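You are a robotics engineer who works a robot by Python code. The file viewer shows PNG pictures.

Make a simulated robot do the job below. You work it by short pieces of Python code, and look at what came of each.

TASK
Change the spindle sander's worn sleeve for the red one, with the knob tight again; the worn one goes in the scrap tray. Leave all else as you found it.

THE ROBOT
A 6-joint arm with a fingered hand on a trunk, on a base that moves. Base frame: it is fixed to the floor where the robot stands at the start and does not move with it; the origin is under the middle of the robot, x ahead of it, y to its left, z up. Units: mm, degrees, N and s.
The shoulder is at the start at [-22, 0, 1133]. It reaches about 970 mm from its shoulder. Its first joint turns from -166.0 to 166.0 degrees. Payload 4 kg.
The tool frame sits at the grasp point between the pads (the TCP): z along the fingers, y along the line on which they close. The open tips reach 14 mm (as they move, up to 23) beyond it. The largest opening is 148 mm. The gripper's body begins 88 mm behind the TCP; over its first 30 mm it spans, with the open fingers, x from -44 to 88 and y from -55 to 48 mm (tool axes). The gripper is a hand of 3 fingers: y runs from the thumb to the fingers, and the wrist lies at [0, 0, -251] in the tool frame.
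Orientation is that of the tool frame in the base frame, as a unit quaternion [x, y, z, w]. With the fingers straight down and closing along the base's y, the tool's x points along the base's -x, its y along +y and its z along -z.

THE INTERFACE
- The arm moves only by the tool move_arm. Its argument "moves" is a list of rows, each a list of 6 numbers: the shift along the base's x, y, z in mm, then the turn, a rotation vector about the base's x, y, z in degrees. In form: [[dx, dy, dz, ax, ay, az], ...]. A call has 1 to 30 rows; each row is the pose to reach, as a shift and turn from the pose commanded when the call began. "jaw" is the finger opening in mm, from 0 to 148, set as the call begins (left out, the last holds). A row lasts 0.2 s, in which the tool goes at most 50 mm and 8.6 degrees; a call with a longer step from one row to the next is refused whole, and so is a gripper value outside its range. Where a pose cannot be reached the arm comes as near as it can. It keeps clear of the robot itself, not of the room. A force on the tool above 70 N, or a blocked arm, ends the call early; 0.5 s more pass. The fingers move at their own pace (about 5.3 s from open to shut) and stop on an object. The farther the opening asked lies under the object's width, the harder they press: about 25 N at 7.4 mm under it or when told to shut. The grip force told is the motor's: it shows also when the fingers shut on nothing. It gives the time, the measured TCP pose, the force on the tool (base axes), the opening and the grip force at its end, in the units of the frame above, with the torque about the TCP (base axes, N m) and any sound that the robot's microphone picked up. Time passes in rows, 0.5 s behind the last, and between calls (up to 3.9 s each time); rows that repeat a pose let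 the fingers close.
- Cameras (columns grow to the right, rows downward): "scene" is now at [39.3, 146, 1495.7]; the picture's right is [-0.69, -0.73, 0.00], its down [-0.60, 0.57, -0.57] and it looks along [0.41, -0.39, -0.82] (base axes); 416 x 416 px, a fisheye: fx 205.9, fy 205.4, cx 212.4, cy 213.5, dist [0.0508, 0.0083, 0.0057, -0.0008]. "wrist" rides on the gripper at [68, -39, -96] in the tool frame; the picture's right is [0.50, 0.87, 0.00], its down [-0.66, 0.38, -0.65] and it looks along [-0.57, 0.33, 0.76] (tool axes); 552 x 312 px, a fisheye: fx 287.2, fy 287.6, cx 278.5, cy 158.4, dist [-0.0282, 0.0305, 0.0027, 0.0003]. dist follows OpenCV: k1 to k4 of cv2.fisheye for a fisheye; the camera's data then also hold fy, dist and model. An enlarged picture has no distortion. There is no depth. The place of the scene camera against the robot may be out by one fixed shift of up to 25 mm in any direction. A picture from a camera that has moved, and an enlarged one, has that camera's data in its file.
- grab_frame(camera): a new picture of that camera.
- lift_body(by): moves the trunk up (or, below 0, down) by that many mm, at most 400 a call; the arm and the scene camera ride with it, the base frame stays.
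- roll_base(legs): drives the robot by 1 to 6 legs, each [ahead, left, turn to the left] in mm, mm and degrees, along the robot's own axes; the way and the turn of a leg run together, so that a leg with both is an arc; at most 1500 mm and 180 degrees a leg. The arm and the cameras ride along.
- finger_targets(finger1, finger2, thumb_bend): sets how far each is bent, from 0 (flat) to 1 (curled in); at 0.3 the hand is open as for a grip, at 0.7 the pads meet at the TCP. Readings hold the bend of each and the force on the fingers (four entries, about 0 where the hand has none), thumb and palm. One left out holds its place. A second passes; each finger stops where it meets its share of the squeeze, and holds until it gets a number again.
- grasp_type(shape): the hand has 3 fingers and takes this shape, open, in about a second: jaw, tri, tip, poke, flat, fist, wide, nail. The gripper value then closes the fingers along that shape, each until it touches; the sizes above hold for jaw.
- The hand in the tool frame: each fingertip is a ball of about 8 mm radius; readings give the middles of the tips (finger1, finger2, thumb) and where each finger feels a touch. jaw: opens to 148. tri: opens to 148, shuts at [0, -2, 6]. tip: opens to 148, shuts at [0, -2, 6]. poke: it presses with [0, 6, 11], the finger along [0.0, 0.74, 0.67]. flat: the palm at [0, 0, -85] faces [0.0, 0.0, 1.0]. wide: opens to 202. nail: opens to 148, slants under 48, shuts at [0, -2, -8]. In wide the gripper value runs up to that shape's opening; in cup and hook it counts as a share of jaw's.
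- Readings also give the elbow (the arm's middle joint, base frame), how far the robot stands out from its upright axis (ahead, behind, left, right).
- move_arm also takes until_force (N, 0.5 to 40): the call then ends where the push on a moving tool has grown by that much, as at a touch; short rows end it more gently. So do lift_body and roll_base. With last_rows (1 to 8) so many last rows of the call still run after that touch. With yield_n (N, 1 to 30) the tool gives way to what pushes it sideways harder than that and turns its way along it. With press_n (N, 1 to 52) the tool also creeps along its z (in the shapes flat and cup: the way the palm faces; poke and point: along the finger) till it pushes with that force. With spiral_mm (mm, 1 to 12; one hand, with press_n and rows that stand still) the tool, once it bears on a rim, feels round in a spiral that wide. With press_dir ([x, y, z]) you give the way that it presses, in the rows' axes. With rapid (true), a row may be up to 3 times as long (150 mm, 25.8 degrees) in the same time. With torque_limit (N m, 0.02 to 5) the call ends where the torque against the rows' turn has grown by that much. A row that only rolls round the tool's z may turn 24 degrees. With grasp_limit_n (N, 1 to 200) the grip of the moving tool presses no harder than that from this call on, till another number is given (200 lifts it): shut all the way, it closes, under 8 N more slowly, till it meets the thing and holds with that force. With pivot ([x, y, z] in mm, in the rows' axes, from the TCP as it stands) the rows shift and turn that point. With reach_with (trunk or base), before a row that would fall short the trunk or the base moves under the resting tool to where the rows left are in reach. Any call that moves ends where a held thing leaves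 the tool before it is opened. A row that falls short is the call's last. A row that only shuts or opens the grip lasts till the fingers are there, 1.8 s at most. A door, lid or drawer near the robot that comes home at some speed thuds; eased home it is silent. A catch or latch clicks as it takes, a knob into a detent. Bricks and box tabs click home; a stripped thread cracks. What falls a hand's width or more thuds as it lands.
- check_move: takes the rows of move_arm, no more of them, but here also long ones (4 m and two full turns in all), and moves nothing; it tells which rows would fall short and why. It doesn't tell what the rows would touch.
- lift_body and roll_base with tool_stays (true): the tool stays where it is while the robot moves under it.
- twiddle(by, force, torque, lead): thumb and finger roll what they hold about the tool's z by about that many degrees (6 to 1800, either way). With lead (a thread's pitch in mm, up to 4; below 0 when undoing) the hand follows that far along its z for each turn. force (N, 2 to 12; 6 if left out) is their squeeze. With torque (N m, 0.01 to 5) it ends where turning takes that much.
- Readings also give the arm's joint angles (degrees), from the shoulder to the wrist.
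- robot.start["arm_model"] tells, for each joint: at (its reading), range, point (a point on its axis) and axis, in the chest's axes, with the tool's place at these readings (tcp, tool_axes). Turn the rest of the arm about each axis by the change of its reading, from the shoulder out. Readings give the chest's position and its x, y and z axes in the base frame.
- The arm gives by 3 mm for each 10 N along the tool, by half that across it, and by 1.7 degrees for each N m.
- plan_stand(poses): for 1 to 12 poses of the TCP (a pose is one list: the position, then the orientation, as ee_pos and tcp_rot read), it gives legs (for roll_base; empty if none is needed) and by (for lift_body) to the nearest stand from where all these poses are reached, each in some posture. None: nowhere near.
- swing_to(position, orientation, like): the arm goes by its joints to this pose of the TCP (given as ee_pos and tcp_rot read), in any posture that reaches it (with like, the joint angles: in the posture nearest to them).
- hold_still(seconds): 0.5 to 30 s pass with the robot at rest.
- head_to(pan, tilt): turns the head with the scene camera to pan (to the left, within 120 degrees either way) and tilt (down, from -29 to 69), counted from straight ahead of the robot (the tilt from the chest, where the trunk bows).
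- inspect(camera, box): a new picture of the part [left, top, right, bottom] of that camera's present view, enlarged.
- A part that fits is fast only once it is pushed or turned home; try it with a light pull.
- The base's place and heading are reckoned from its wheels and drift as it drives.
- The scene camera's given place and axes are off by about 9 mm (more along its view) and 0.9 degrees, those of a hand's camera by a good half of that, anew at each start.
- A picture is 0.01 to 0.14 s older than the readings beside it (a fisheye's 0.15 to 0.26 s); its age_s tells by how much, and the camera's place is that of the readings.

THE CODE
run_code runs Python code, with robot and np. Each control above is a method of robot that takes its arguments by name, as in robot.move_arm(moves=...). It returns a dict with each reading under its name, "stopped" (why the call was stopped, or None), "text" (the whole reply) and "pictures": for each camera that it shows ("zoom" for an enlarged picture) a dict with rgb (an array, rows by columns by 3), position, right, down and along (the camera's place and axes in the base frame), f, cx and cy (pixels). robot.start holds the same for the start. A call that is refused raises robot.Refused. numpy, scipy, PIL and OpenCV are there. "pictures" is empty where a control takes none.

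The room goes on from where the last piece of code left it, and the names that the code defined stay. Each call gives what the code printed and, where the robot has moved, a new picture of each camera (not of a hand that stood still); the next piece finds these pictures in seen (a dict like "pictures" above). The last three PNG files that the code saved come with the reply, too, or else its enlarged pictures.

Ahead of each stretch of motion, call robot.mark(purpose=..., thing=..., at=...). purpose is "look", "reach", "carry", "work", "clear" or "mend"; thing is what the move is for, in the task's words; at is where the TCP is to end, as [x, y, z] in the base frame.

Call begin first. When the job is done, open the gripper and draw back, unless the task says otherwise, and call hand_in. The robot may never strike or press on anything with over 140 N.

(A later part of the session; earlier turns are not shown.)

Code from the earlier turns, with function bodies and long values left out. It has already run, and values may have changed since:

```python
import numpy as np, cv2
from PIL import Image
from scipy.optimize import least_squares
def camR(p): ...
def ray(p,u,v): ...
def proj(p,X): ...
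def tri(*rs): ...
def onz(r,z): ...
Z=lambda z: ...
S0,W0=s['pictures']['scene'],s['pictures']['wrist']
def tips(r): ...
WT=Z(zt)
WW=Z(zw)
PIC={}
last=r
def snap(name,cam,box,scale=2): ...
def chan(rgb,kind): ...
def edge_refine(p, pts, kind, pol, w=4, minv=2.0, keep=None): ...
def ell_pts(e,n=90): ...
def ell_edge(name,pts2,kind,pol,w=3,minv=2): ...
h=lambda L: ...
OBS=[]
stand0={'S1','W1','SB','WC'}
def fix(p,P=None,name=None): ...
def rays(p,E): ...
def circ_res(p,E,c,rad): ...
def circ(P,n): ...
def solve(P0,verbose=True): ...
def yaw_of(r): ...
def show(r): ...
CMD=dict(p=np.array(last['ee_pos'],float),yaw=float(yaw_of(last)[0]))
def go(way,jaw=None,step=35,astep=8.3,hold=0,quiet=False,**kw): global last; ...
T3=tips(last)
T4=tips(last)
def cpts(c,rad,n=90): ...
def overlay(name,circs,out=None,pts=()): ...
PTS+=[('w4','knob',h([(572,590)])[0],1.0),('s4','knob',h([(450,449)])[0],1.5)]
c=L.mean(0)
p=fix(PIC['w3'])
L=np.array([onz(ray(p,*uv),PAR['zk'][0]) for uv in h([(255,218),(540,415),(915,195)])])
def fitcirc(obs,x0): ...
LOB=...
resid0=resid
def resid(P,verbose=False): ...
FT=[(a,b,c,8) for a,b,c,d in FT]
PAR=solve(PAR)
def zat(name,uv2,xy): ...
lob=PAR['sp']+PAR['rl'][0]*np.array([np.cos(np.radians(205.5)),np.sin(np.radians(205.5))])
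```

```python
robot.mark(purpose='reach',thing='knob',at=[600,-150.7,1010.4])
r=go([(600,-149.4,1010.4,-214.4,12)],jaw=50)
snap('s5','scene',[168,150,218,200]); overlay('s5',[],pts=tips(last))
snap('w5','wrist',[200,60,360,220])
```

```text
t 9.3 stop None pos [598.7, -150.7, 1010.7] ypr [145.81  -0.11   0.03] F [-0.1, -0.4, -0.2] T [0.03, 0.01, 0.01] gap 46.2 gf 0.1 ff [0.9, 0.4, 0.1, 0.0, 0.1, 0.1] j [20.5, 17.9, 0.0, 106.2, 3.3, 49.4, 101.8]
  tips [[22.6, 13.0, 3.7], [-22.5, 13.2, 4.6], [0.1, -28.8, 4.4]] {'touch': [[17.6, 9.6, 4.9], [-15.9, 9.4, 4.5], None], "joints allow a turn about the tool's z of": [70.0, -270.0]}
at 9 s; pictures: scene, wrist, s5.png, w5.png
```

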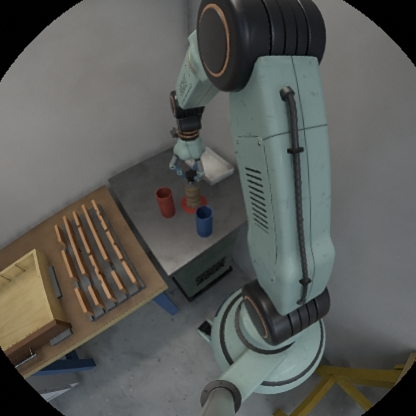

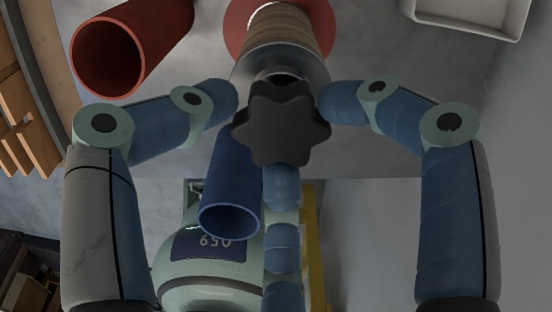

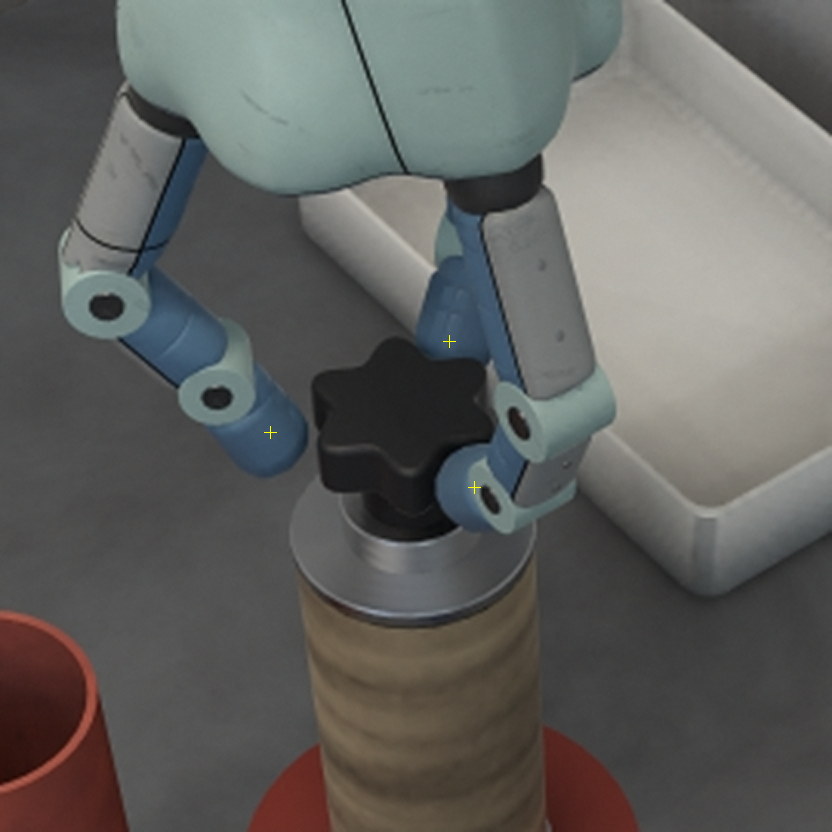

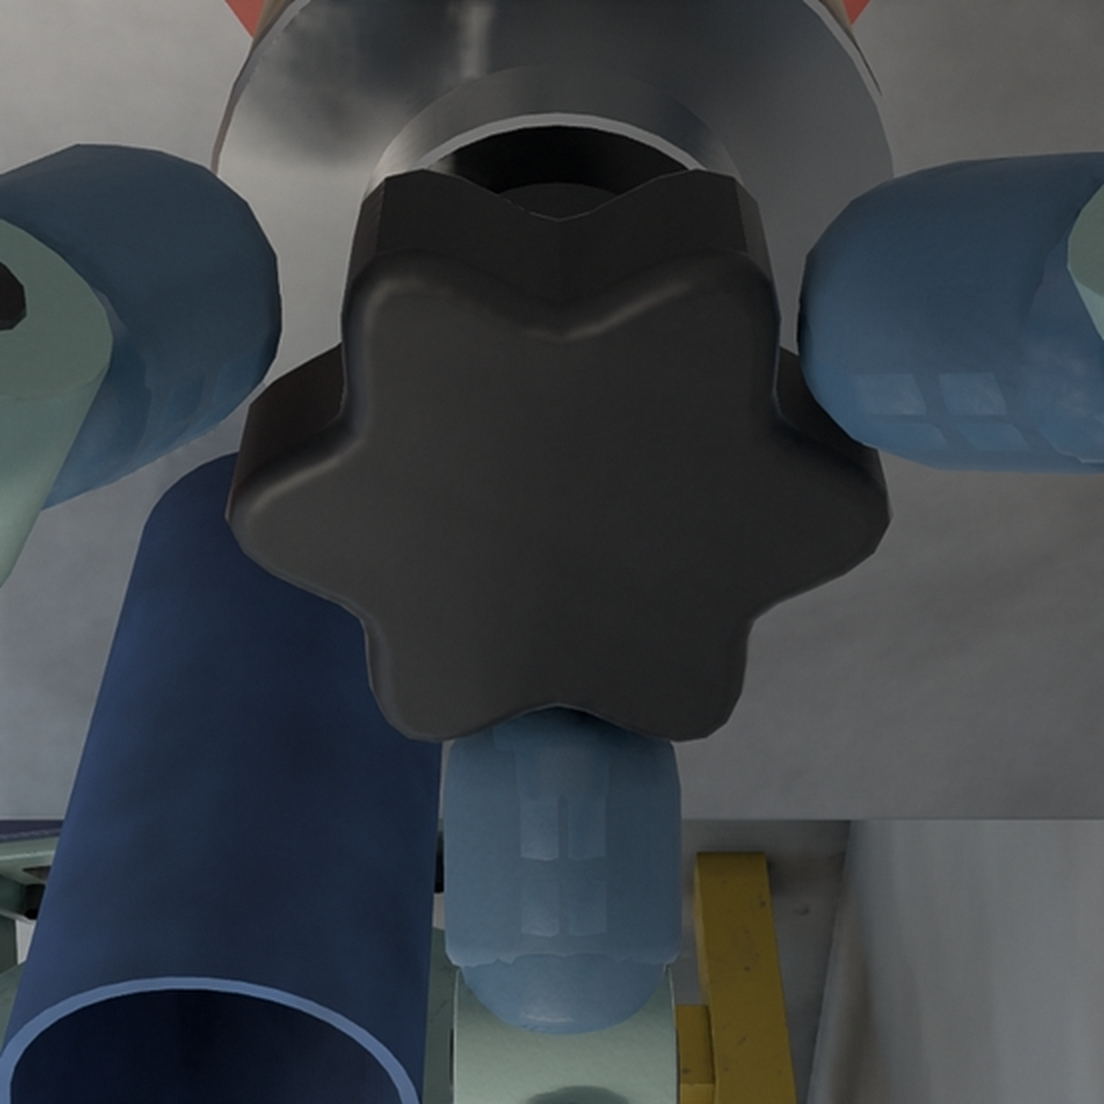

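```python
r=go([(600.3,-149.4,1008.4,-214.4)],jaw=22,hold=4)
snap('w6','wrist',[200,60,360,220])
```

```text
t 10.4 stop None pos [599.5, -149.4, 1007.4] ypr [145.81  -0.11   0.03] F [-2.1, 0.3, 0.0] T [-0.03, 0.02, 0.03] gap 37.4 gf 17.8 ff [13.6, 15.3, 0.0, 0.0, 15.1, 0.0] j [20.5, 18.1, 0.0, 106.2, 3.3, 49.1, 101.8]
  tips [[20.6, 11.3, 4.2], [-20.5, 10.8, 4.7], [0.1, -24.9, 4.9]] {'mean force': [-0.62, 1.51, 0.23], 'touch': [[17.2, 9.2, 3.5], [-15.9, 8.6, 5.9], [-0.3, -20.2, 4.6]], "joints allow a turn about the tool's z of": [70.0, -270.0]}
at 10 s; pictures: scene, wrist, w6.png
```

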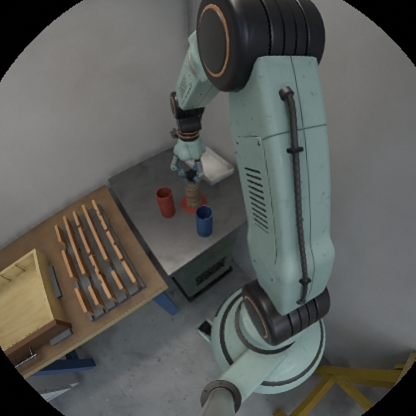

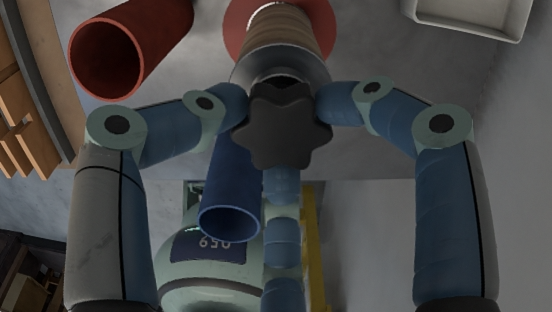

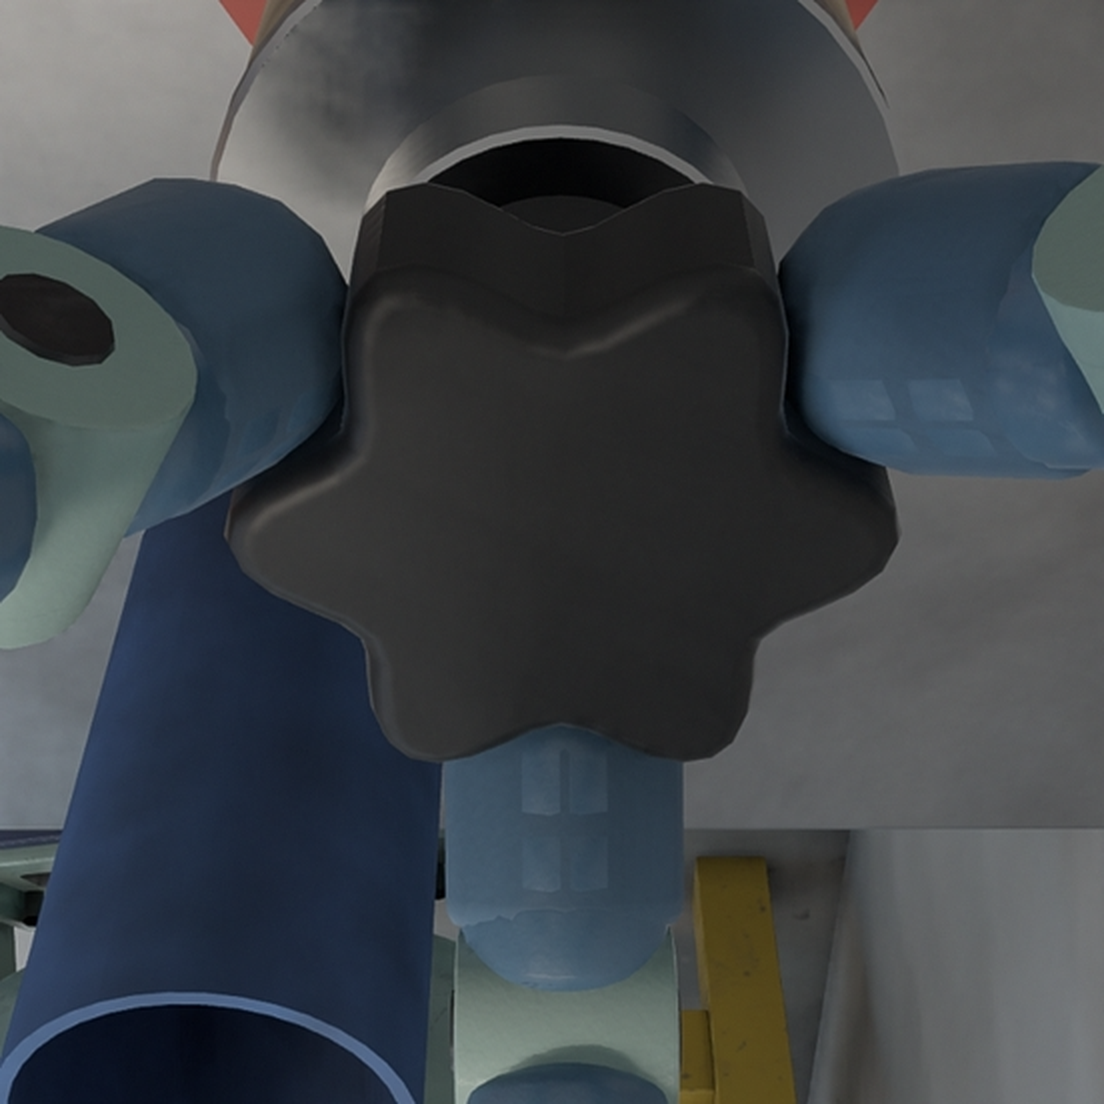

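```python
robot.mark(purpose='work',thing='knob',at=[600,-150,1008])
r=go([(600.3,-149.4,1008.6,-170)],astep=6.5,torque_limit=2.0)
snap('w7','wrist',[200,60,360,220],1)
print(r['text'])
```

```text
t 12.2 stop None pos [599.1, -150.4, 1008.4] ypr [-169.79   -0.02    0.23] F [-0.7, 0.4, -1.3] T [0.02, 0.01, -0.07] gap 37.3 gf 16.9 ff [13.2, 14.9, 0.1, 0.0, 15.5, 0.1] j [20.4, 18.1, 0.0, 106.3, 3.1, 48.9, 57.6]
  tips [[20.0, 13.1, 3.2], [-21.2, 11.0, 4.8], [0.1, -24.9, 4.9]] {'touch': [[15.6, 10.2, 4.5], [-17.7, 7.4, 4.9], [0.0, -20.4, 5.3]], "joints allow a turn about the tool's z of": [110.0, -230.0]}
time_s: 12.2
ee_pos: [599.1, -150.4, 1008.4]
tcp_rot: [0.996, 0.089, 0.0, 0.002]
ft_force: [-0.7, 0.4, -1.3]
torque: [0.02, 0.01, -0.07]
finger_gap: 37.3
grasp_force: 16.9
shape: jaw
bend: [0.62, 0.62, 0.6]
finger forces: [13.2, 14.9, 0.1, 0.0, 15.5, 0.1]
fingertips: [[20.0, 13.1, 3.2], [-21.2, 11.0, 4.8], [0.1, -24.9, 4.9]]
touch: [[15.6, 10.2, 4.5], [-17.7, 7.4, 4.9], [0.0, -20.4, 5.3]]
joint angles: [20.4, 18.1, 0.0, 106.3, 3.1, 48.9, 57.6]
elbow: [335.6, -43.8, 1457.4]
joints allow a turn about the tool's z of: [110.0, -230.0]
trunk travel left (down, up): [-282.0, 35.0]
robot x, y, heading: [171.4, 8.5, 0.1]
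stands out: [514.0, 272.0, 351.0, 260.0]
chest position: [119.9, 10.5, 1137.1]
chest axes: [[0.9923, 0.0013, -0.1242], [-0.0013, 1.0, 0.0], [0.1242, 0.0002, 0.9923]]
head pan, tilt: [-43.5, 55.5]
at 12 s; pictures: scene, wrist, w7.png
```

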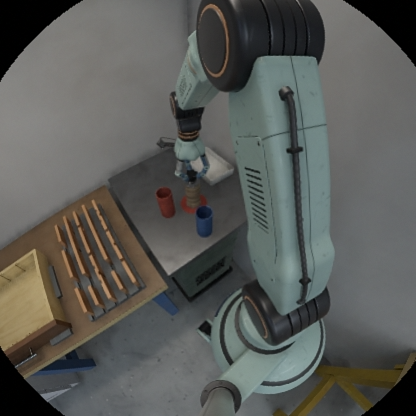

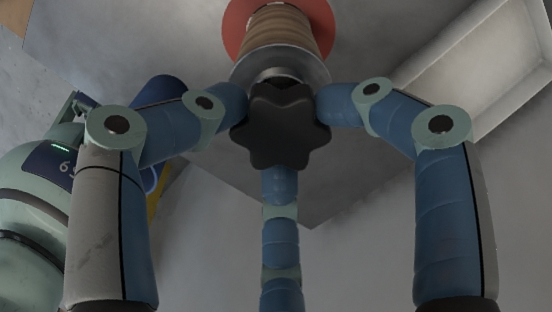

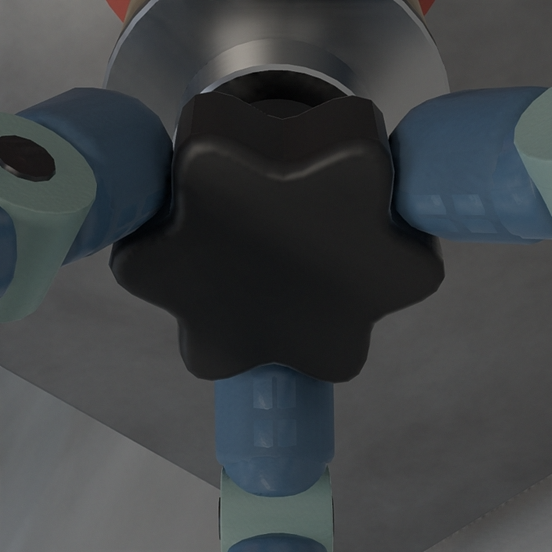

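```python
try:
    r=go([(600.3,-149.4,1010.0,48)],astep=20)
except robot.Refused as e:
    print('refused',e)
snap('w8','wrist',[200,60,360,220],1); snap('s8','scene',[168,155,218,205])
```

```text
t 14.8 stop None pos [599.0, -149.1, 1009.6] ypr [48.01  0.06  0.15] F [-0.9, 1.0, -1.0] T [-0.04, 0.03, -0.04] gap 37.4 gf 25.3 ff [18.1, 19.5, 0.0, 0.0, 20.0, 0.0] j [20.3, 18.1, 0.0, 106.0, 3.2, 49.3, -160.2]
  tips [[20.3, 12.3, 3.9], [-19.9, 10.9, 4.1], [-0.4, -24.5, 4.6]] {'touch': [[17.1, 9.5, 3.5], [-15.9, 8.4, 4.9], [0.0, -20.2, 4.1]], "joints allow a turn about the tool's z of": [330.0, -10.0]}
at 15 s; pictures: scene, wrist, w8.png, s8.png
```

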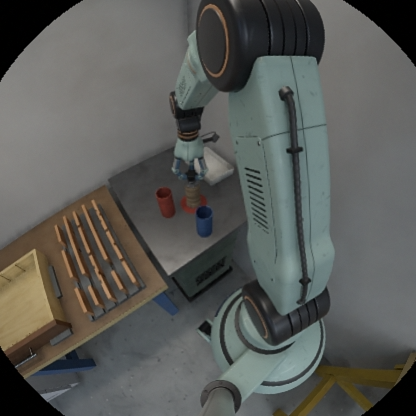

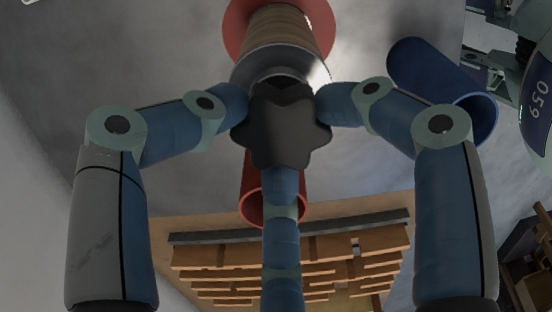

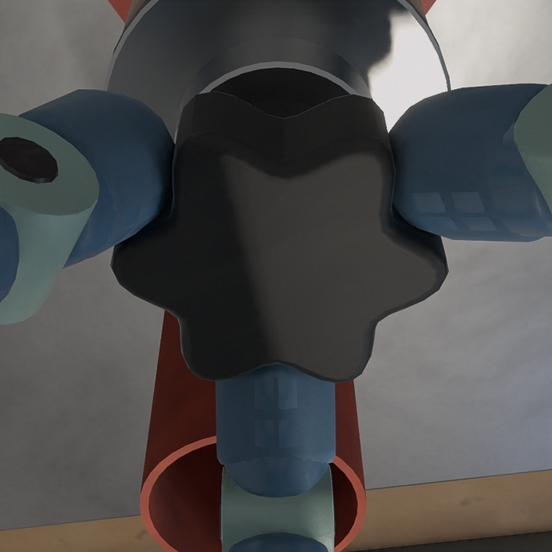

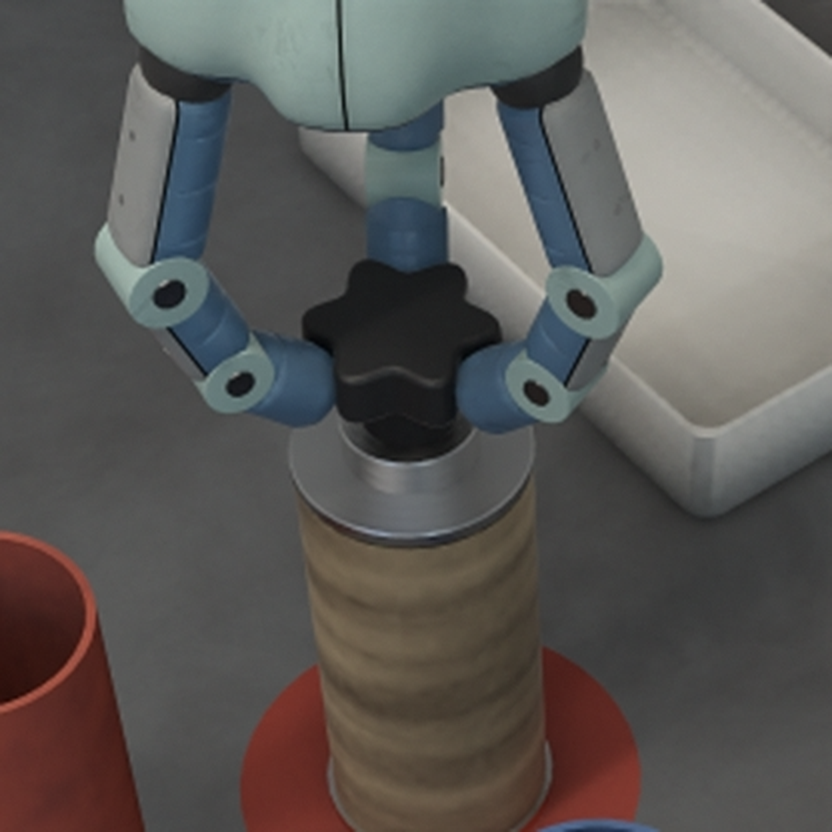

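```python
def here(dz=0,yaw=None): return (CMD['p'][0],CMD['p'][1],CMD['p'][2]+dz,CMD['yaw'] if yaw is None else yaw)
def grip(j,**kw): return go([here()],jaw=j,**kw)
robot.mark(purpose='work',thing='knob',at=[600,-150,1012])
grip(56)
go([here(0,-252)],astep=23.5)
snap('w9','wrist',[200,60,360,220],1)
grip(22)
r=go([here(2.8,48)],astep=21.5,hold=2)
snap('w10','wrist',[200,60,360,220],1); snap('s10','scene',[168,155,218,205])
```

```text
t 15.8 stop None pos [602.0, -148.9, 1009.7] ypr [47.8   0.05 -0.1 ] F [-0.6, -0.6, 0.5] T [0.01, -0.01, 0.0] gap 56.8 gf 0.0 ff [0.0, 0.1, 0.0, 0.0, 0.0, 0.1] j [20.4, 18.1, 0.0, 105.9, 3.2, 49.4, -160.0]
  tips [[31.2, 17.3, 6.1], [-30.7, 17.7, 4.8], [0.3, -35.4, 6.4]] {'mean force': [-1.04, 0.51, -1.34], "joints allow a turn about the tool's z of": [330.0, -10.0]}
t 18.8 stop None pos [598.9, -149.9, 1010.8] ypr [107.66  -0.2   -0.28] F [-0.1, -1.4, 0.5] T [0.0, 0.03, -0.02] gap 57.1 gf 0.1 ff [0.0, 0.0, 0.0, 0.0, 0.0, 0.0] j [20.6, 18.0, 0.0, 106.0, 3.7, 49.4, 139.5]
  tips [[31.2, 17.3, 6.1], [-31.6, 18.2, 5.0], [0.3, -35.4, 6.4]] {"joints allow a turn about the tool's z of": [30.0, -310.0]}
t 20.5 stop None pos [599.7, -150.0, 1009.6] ypr [107.82  -0.2   -0.28] F [1.3, -2.0, 0.6] T [0.0, -0.01, -0.03] gap 33.9 gf 25.1 ff [22.0, 20.6, 0.0, 0.1, 22.9, 0.1] j [20.6, 18.0, 0.0, 106.1, 3.6, 49.3, 139.3]
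  tips [[18.9, 11.4, 4.8], [-21.1, 11.9, 4.9], [-0.3, -23.1, 5.1]] {'mean force': [0.62, 0.0, 0.17], 'touch': [[15.2, 9.9, 4.7], [-16.9, 9.8, 5.3], [0.2, -18.5, 5.0]], "joints allow a turn about the tool's z of": [30.0, -310.0]}
t 23.8 stop None pos [600.1, -149.2, 1011.2] ypr [48.01  0.31  0.14] F [-1.3, 0.4, -7.8] T [-0.05, -0.02, -0.05] gap 33.9 gf 24.9 ff [22.2, 21.4, 0.1, 0.0, 21.8, 0.1] j [20.5, 18.0, 0.0, 105.8, 3.1, 49.8, -160.3]
  tips [[20.6, 11.2, 5.4], [-20.2, 13.5, 5.3], [0.9, -23.3, 5.3]] {'mean force': [-0.97, 0.56, -6.67], 'touch': [[16.0, 9.0, 6.7], [-17.5, 11.5, 5.2], [0.1, -18.5, 5.3]], "joints allow a turn about the tool's z of": [330.0, -10.0]}
at 24 s; pictures: scene, wrist, w9.png, w10.png, s10.png
```

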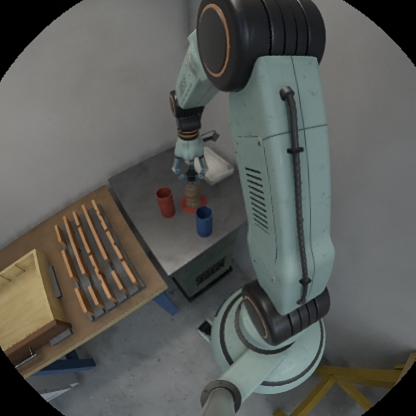

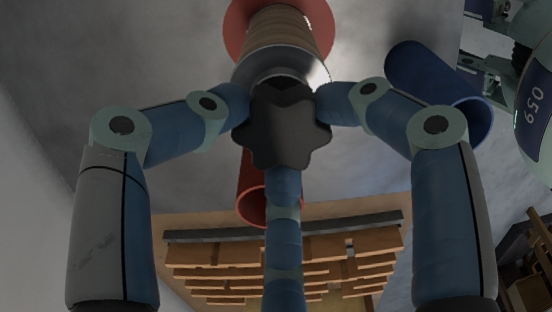

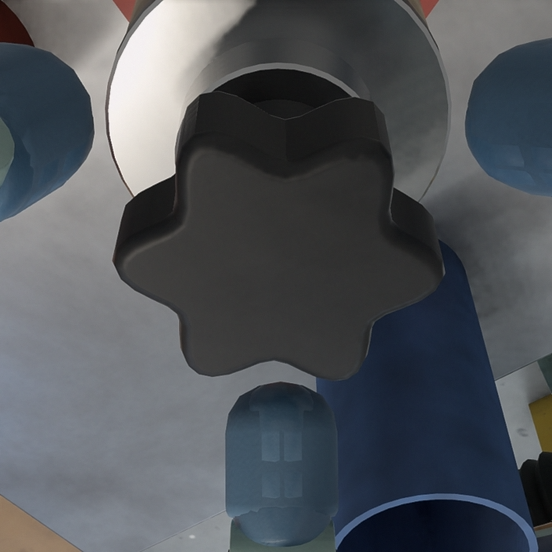

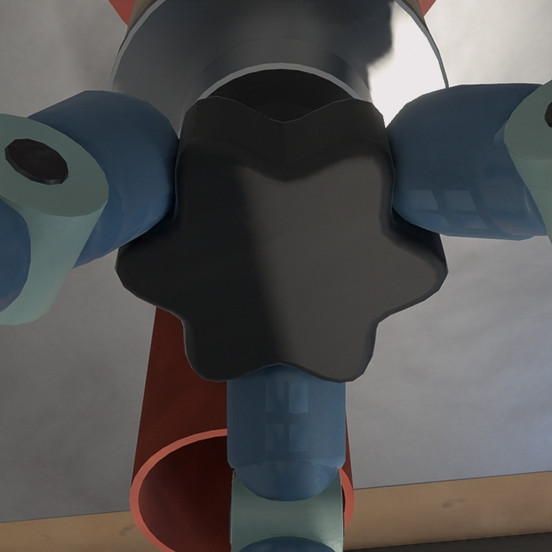

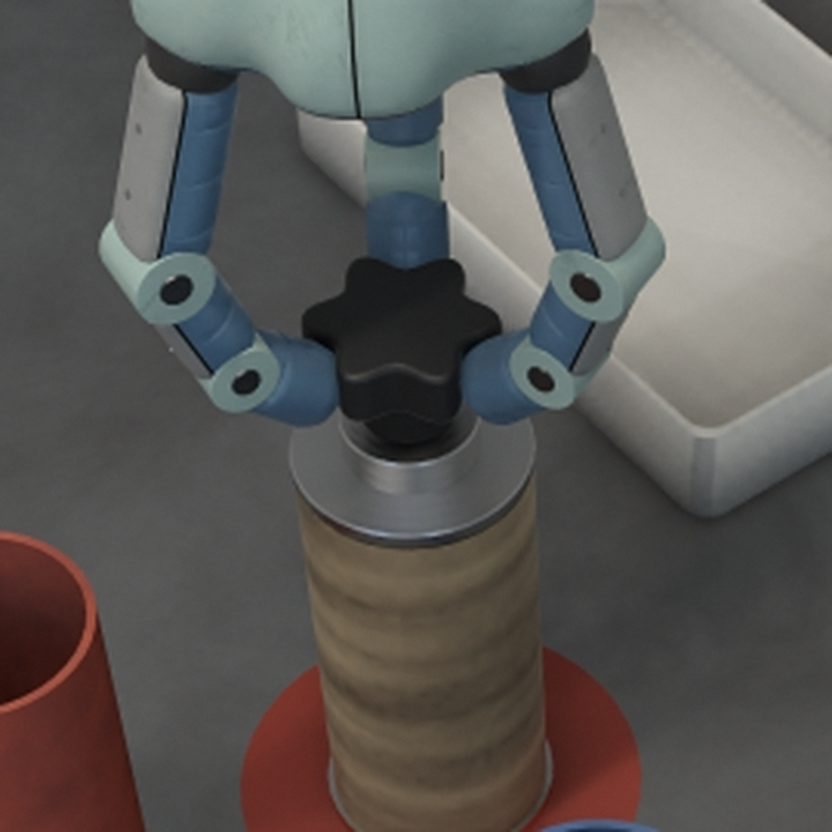

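```python
total=562
for i in range(2):
    grip(56,quiet=True)
    go([here(-1.55,-252)],astep=23.5,quiet=True)
    grip(22)
    r=go([here(2.8,48)],astep=21.5,hold=2); total+=300
    if r['stopped'] or r['mean force'][2]>-3.5: break
print(total)
snap('w11','wrist',[200,60,360,220],1); snap('s11','scene',[168,155,218,205])
```

```text
t 30.3 stop None pos [599.8, -151.2, 1011.2] ypr [107.98  -0.19   0.13] F [-0.4, 0.1, -0.2] T [0.01, 0.0, 0.0] gap 35.6 gf 17.6 ff [15.3, 14.8, 0.0, 0.0, 15.1, 0.0] j [20.5, 18.0, 0.0, 105.9, 3.4, 49.7, 139.5]
  tips [[21.2, 12.1, 4.2], [-21.6, 12.1, 5.0], [0.4, -24.5, 5.5]] {'mean force': [0.44, -0.52, -0.06], 'touch': [[15.3, 9.7, 5.0], [-17.7, 10.4, 5.3], [0.0, -19.1, 4.6]], "joints allow a turn about the tool's z of": [30.0, -310.0]}
t 33.6 stop None pos [600.5, -150.2, 1011.9] ypr [48.41 -0.09  0.21] F [0.8, 2.3, -2.6] T [0.0, 0.0, -0.07] gap 36.0 gf 25.0 ff [21.4, 22.4, 0.0, 0.1, 22.3, 0.0] j [20.6, 17.9, 0.0, 105.9, 3.5, 49.8, -161.1]
  tips [[20.1, 12.2, 5.0], [-21.6, 12.1, 5.0], [0.4, -24.5, 5.5]] {'mean force': [1.76, 1.92, -3.38], 'touch': [[16.4, 10.1, 4.9], [-16.2, 10.1, 5.7], [0.4, -19.1, 5.6]], "joints allow a turn about the tool's z of": [330.0, -10.0]}
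862
at 34 s; pictures: scene, wrist, w11.png, s11.png
```

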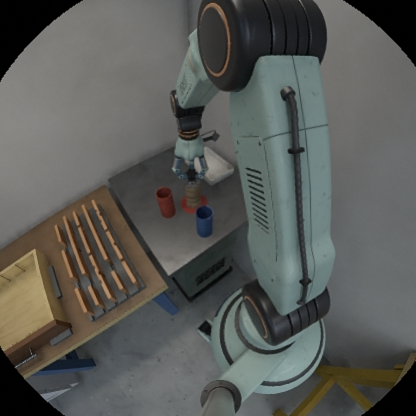

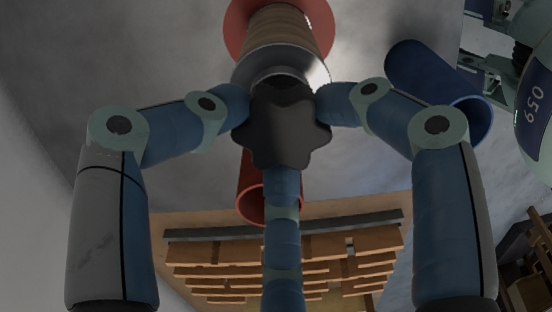

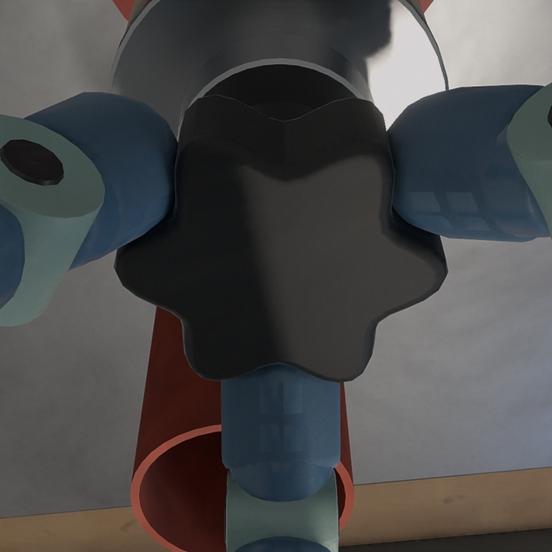

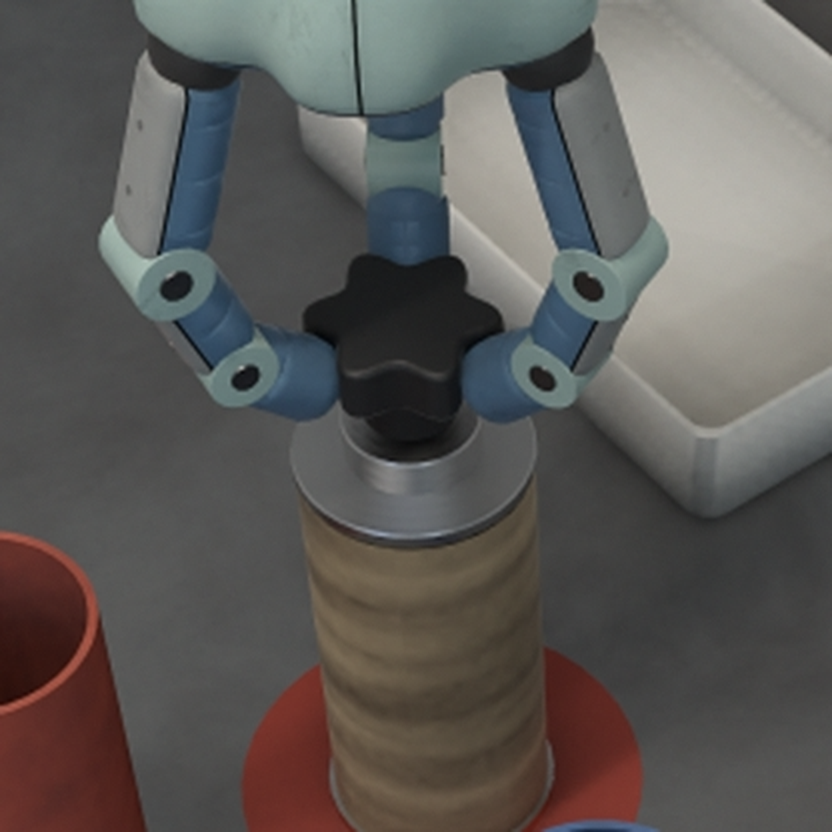

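```python
back=1.55
for i in range(2):
    grip(56,quiet=True)
    go([here(-back,-252)],astep=23.5,quiet=True)
    grip(22)
    r=go([here(3.5,48)],astep=21.5,hold=2); total+=300; back=2.25
    if r['stopped'] or r['mean force'][2]>-3: break
print(total)
snap('w11','wrist',[200,60,360,220],1); snap('s11','scene',[168,155,218,205])
```

```text
t 39.5 stop None pos [601.1, -149.7, 1011.4] ypr [107.98  -0.29  -0.21] F [1.3, 0.3, 0.3] T [0.01, -0.02, -0.01] gap 31.0 gf 24.7 ff [21.6, 22.3, 0.0, 0.0, 24.2, 0.0] j [20.7, 17.9, 0.0, 105.8, 3.7, 49.7, 139.3]
  tips [[21.6, 12.6, 6.6], [-21.3, 11.7, 6.3], [0.3, -22.8, 5.7]] {'mean force': [0.78, 0.36, 0.31], 'touch': [[16.6, 9.2, 6.1], [-16.8, 10.1, 6.4], [0.7, -19.2, 6.4]], "joints allow a turn about the tool's z of": [30.0, -310.0]}
t 42.8 stop None pos [600.5, -149.5, 1013.5] ypr [48.05  0.16  0.2 ] F [-0.9, 1.5, -6.7] T [-0.04, -0.05, -0.05] gap 30.9 gf 24.5 ff [22.2, 23.7, 0.0, 0.0, 23.8, 0.0] j [20.5, 17.8, 0.0, 105.7, 3.2, 50.0, -160.4]
  tips [[21.6, 12.6, 6.6], [-21.3, 11.7, 6.3], [0.3, -22.8, 5.7]] {'mean force': [-1.23, 1.04, -6.61], 'touch': [[16.7, 9.2, 5.5], [-17.3, 9.3, 6.1], [0.4, -18.8, 6.5]], "joints allow a turn about the tool's z of": [330.0, -10.0]}
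t 48.9 stop None pos [600.3, -150.0, 1012.7] ypr [108.23  -0.23  -0.12] F [3.3, 0.7, -2.1] T [0.02, -0.03, -0.04] gap 34.1 gf 24.7 ff [20.7, 20.3, 0.0, 0.0, 23.8, 0.0] j [20.6, 17.7, 0.0, 105.8, 3.6, 49.9, 139.0]
  tips [[19.6, 12.5, 5.5], [-20.5, 11.8, 4.9], [0.0, -22.3, 5.1]] {'mean force': [0.63, 0.17, 0.05], 'touch': [[15.6, 9.3, 4.3], [-17.3, 10.1, 5.2], [-0.3, -18.8, 4.5]], "joints allow a turn about the tool's z of": [30.0, -310.0]}
t 53.0 stop None pos [599.4, -151.4, 1018.0] ypr [47.9  -0.06 -0.15] F [-0.2, 0.5, 0.1] T [-0.03, -0.02, 0.03] gap 34.4 gf 24.7 ff [22.0, 22.1, 0.0, 0.0, 23.0, 0.0] j [20.6, 17.3, 0.0, 105.8, 3.2, 50.1, -160.2]
  tips [[20.9, 12.0, 5.1], [-20.7, 12.6, 4.8], [0.0, -22.3, 5.1]] {'mean force': [0.23, 0.66, 0.1], 'touch': [[16.2, 10.0, 4.9], [-17.0, 10.2, 4.8], [0.1, -17.6, 4.6]], "joints allow a turn about the tool's z of": [330.0, -10.0]}
1462
at 53 s; pictures: scene, wrist, w11.png, s11.png
```

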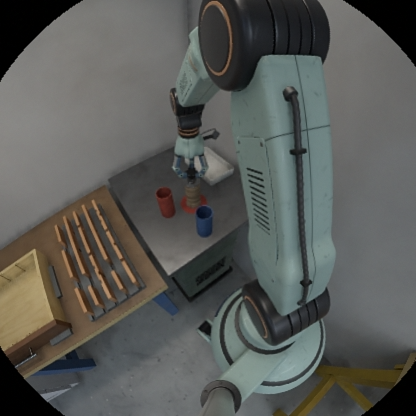

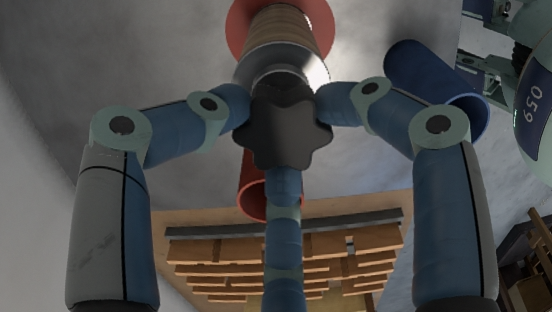

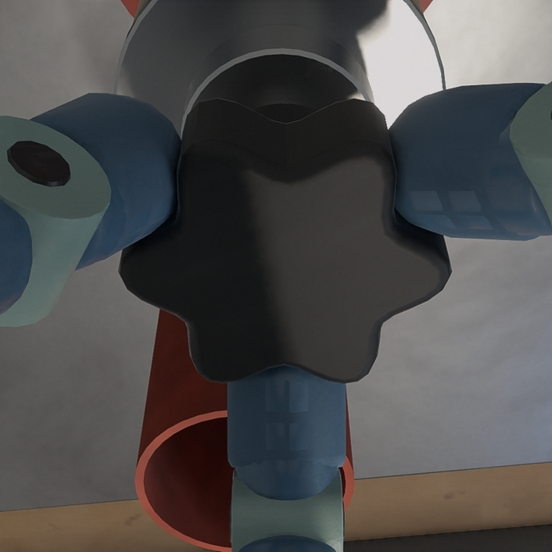

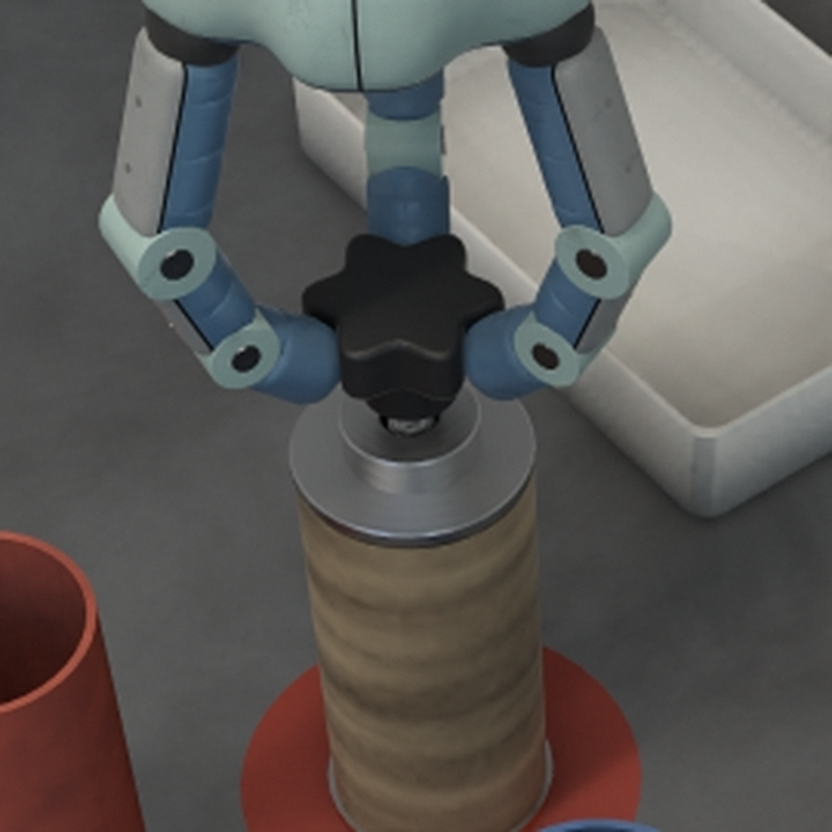

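```python
print(CMD); KFREE=dict(p=CMD['p'].copy(),ee=np.array(last['ee_pos']))
robot.mark(purpose='carry',thing='knob',at=[470,-290,880])
r=go([here(8)+(4,),here(40)+(16,)])
snap('w12','wrist',[215,0,355,140]); snap('s12','scene',[168,150,218,200])
```

```text
{'p': array([ 600.3 , -149.4 , 1017.25]), 'yaw': np.float64(48.0)}
t 54.2 stop None pos [599.3, -150.8, 1058.0] ypr [47.9  -0.01 -0.26] F [-0.4, -0.3, 0.3] T [-0.02, -0.05, 0.02] gap 34.4 gf 25.2 ff [22.2, 22.0, 0.0, 0.1, 23.0, 0.1] j [20.8, 14.1, 0.0, 103.2, 2.9, 55.8, -160.0]
  tips [[20.9, 12.0, 5.1], [-20.7, 12.6, 4.8], [0.0, -22.3, 5.1]] {'touch': [[16.9, 10.6, 5.2], [-17.3, 9.9, 5.0], [-0.6, -17.8, 5.3]], "joints allow a turn about the tool's z of": [330.0, -10.0]}
at 54 s; pictures: scene, wrist, w12.png, s12.png
```

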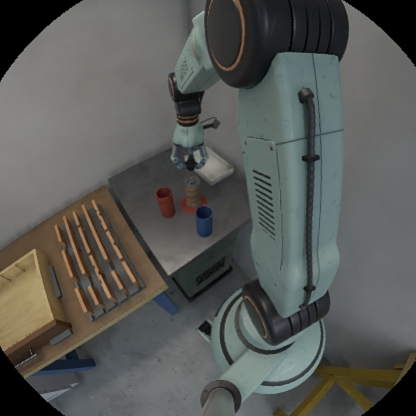

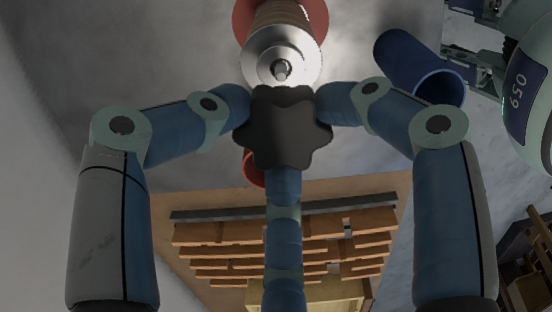

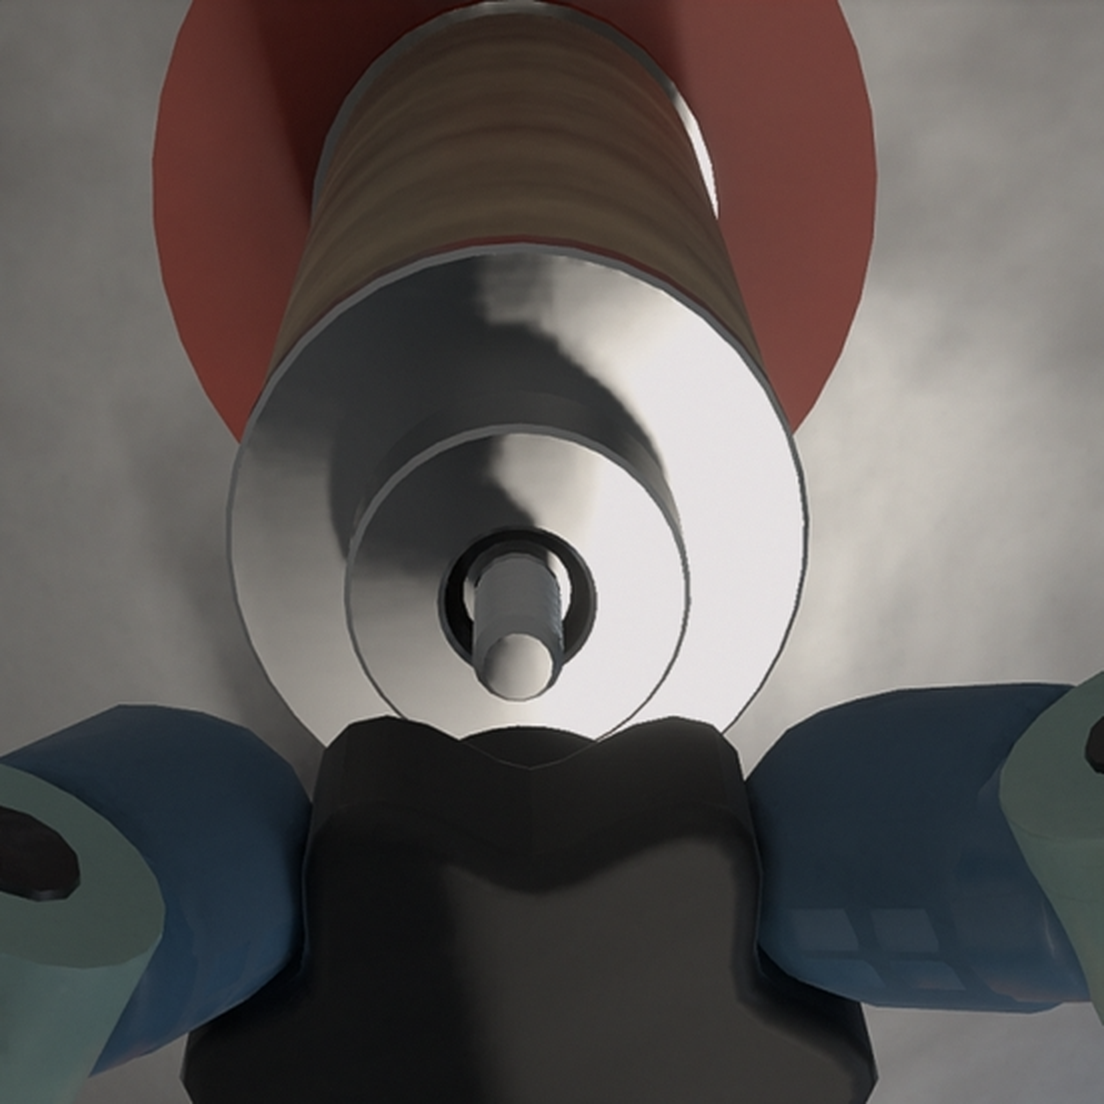

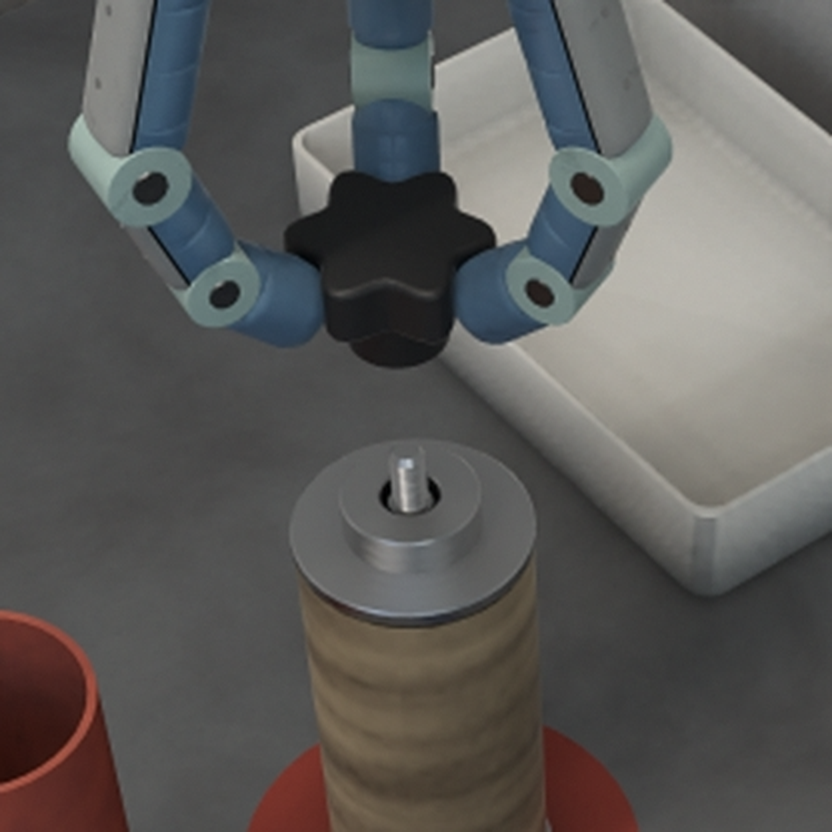

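```python
PIC['WT']=dict(WT,cam='wrist');PIC['W0']=dict(W0,cam='wrist');PIC['WW']=dict(WW,cam='wrist');stand0|={'WT','W0','WW'}
F=lambda n:fix(PIC[n],PAR,n)
for nm,a,b in [('near-right',(382,134),(231,137)),('near-left',(299,177),(476,243)),('far-left',(213,94),(347,433)),('far-right',(294,61),(134,359))]:
    print('tray',nm,tri(ray(F('S1'),*a),ray(F('WT'),*b)))
for nm,uv in [('tbl FR',(198,36)),('tbl BR',(124,214)),('tbl FL',(399,161))]: print(nm,onz(ray(F('W0'),*uv),852))
print('wall',onz(ray(F('WW'),381,2),0),onz(ray(F('WW'),245,285),0))
wt_=[('w4',h([(297,380),(330,250),(440,152),(575,123),(720,168),(820,290),(839,400),(320,503)])),('w12',h([(232,530),(270,385),(380,283),(515,251),(660,292),(765,395),(804,520),(770,665),(280,690)]))]
bt_=[('w4',h([(490,318),(530,302),(575,296),(620,303),(655,320)])),('w12',h([(351,590),(390,487),(515,432),(640,485),(685,590),(645,700),(395,706)]))]
print('washer',fitcirc(wt_,[600,-150,974,27]));print('boss',fitcirc(bt_,[600,-150,984,15]))
print('stud top',tri(ray(F('w12'),*h([(518,667)])[0]),ray(F('s12'),*h([(406,449)])[0])),zat('w12',(518,667),PAR['sp']))
print('hole',[onz(ray(F('w12'),*u),984) for u in h([(445,600),(592,600)])],'stud',[onz(ray(F('w12'),*u),994) for u in h([(473,650),(563,650)])])
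```

```text
tray near-right (array([ 606.41, -385.3 ,  887.89]), [0.3, 0.3])
tray near-left (array([ 614.96, -260.56,  887.16]), [1.0, 1.0])
tray far-left (array([ 805.07, -275.69,  890.78]), [0.9, 0.9])
tray far-right (array([ 796.97, -400.49,  888.96]), [0.1, 0.1])
tbl FR [ 391.21 -368.5   852.  ]
tbl BR [ 936.57 -409.98  852.  ]
tbl FL [429.38  92.31 852.  ]
wall [ 424.79 -400.64    0.  ] [ 681.85 -423.86    0.  ]
washer (array([ 599.66, -150.18,  974.89,   26.91]), np.float64(0.4294796033564148))
boss (array([ 599.58, -149.56,  984.2 ,   15.32]), np.float64(0.3502161541229143))
stud top (array([ 598.75, -150.14,  998.33]), [0.7, 0.7]) [ 599.15 -150.56 1000.37]
hole [array([ 605.8 , -151.02,  984.  ]), array([ 592.74, -148.05,  984.  ])] stud [array([ 603.25, -150.11,  994.  ]), array([ 595.59, -148.37,  994.  ])]
at 54 s; pictures: none, as the robot has not moved
```

```python
robot.mark(purpose='carry',thing='knob',at=[458,-288,876])
r=go([(540,-208,1045,15),(475,-272,970,-18),(458,-288,915,-30),(458,-288,890,-30,15)])
snap('w13','wrist',[200,60,360,220],1)
r=go([(458,-288,868,-30,1.5)],until_force=3)
snap('w14','wrist',[200,60,360,220],1)
def sbox(X,half=25,cam='scene'):
    p=dict(robot.grab_frame(camera=cam)['pictures'][cam],cam=cam); u,v=proj(fix(p),X)[0]; H,W=p['rgb'].shape[:2]
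    return [max(0,u-half),max(0,v-half),min(W,u+half),min(H,v+half)]
snap('s14','scene',sbox(last['ee_pos']))
```

```text
t 57.0 stop None pos [457.3, -288.0, 889.5] ypr [-30.02  -0.11   0.03] F [0.5, 0.0, -0.5] T [0.0, -0.04, -0.01] gap 34.4 gf 25.0 ff [22.1, 22.5, 0.0, 0.0, 23.5, 0.0] j [44.6, 27.5, 0.0, 119.6, 10.8, 28.2, -113.8]
  tips [[20.9, 12.0, 5.1], [-20.7, 12.6, 4.8], [0.0, -22.3, 5.1]] {'touch': [[17.2, 9.9, 5.2], [-16.8, 9.4, 4.4], [0.1, -19.7, 5.0]], "joints allow a turn about the tool's z of": [280.0, -60.0]}
t 59.9 stop stopped in row 12: the force on the tool changed by as much as was asked; the commanded pose now lies on the row's line, as far along as the tool got pos [456.6, -288.7, 875.3] ypr [-30.02  -0.11   0.03] F [0.0, -0.6, 1.0] T [-0.02, 0.01, 0.0] gap 34.8 gf 24.8 ff [21.1, 23.1, 0.0, 0.1, 23.9, 0.0] j [44.5, 29.3, 0.0, 119.6, 11.4, 26.4, -114.4]
  tips [[20.1, 12.1, 5.3], [-21.2, 12.1, 5.3], [0.0, -22.3, 5.1]] {'touch': [[16.2, 9.0, 5.3], [-16.6, 10.2, 4.6], [0.7, -19.0, 4.6]], "joints allow a turn about the tool's z of": [280.0, -60.0], 'stopped in row 12': "the force on the tool changed by as much as was asked; the commanded pose now lies on the row's line, as far along as the tool got"}
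at 60 s; pictures: scene, wrist, w13.png, w14.png, s14.png
```

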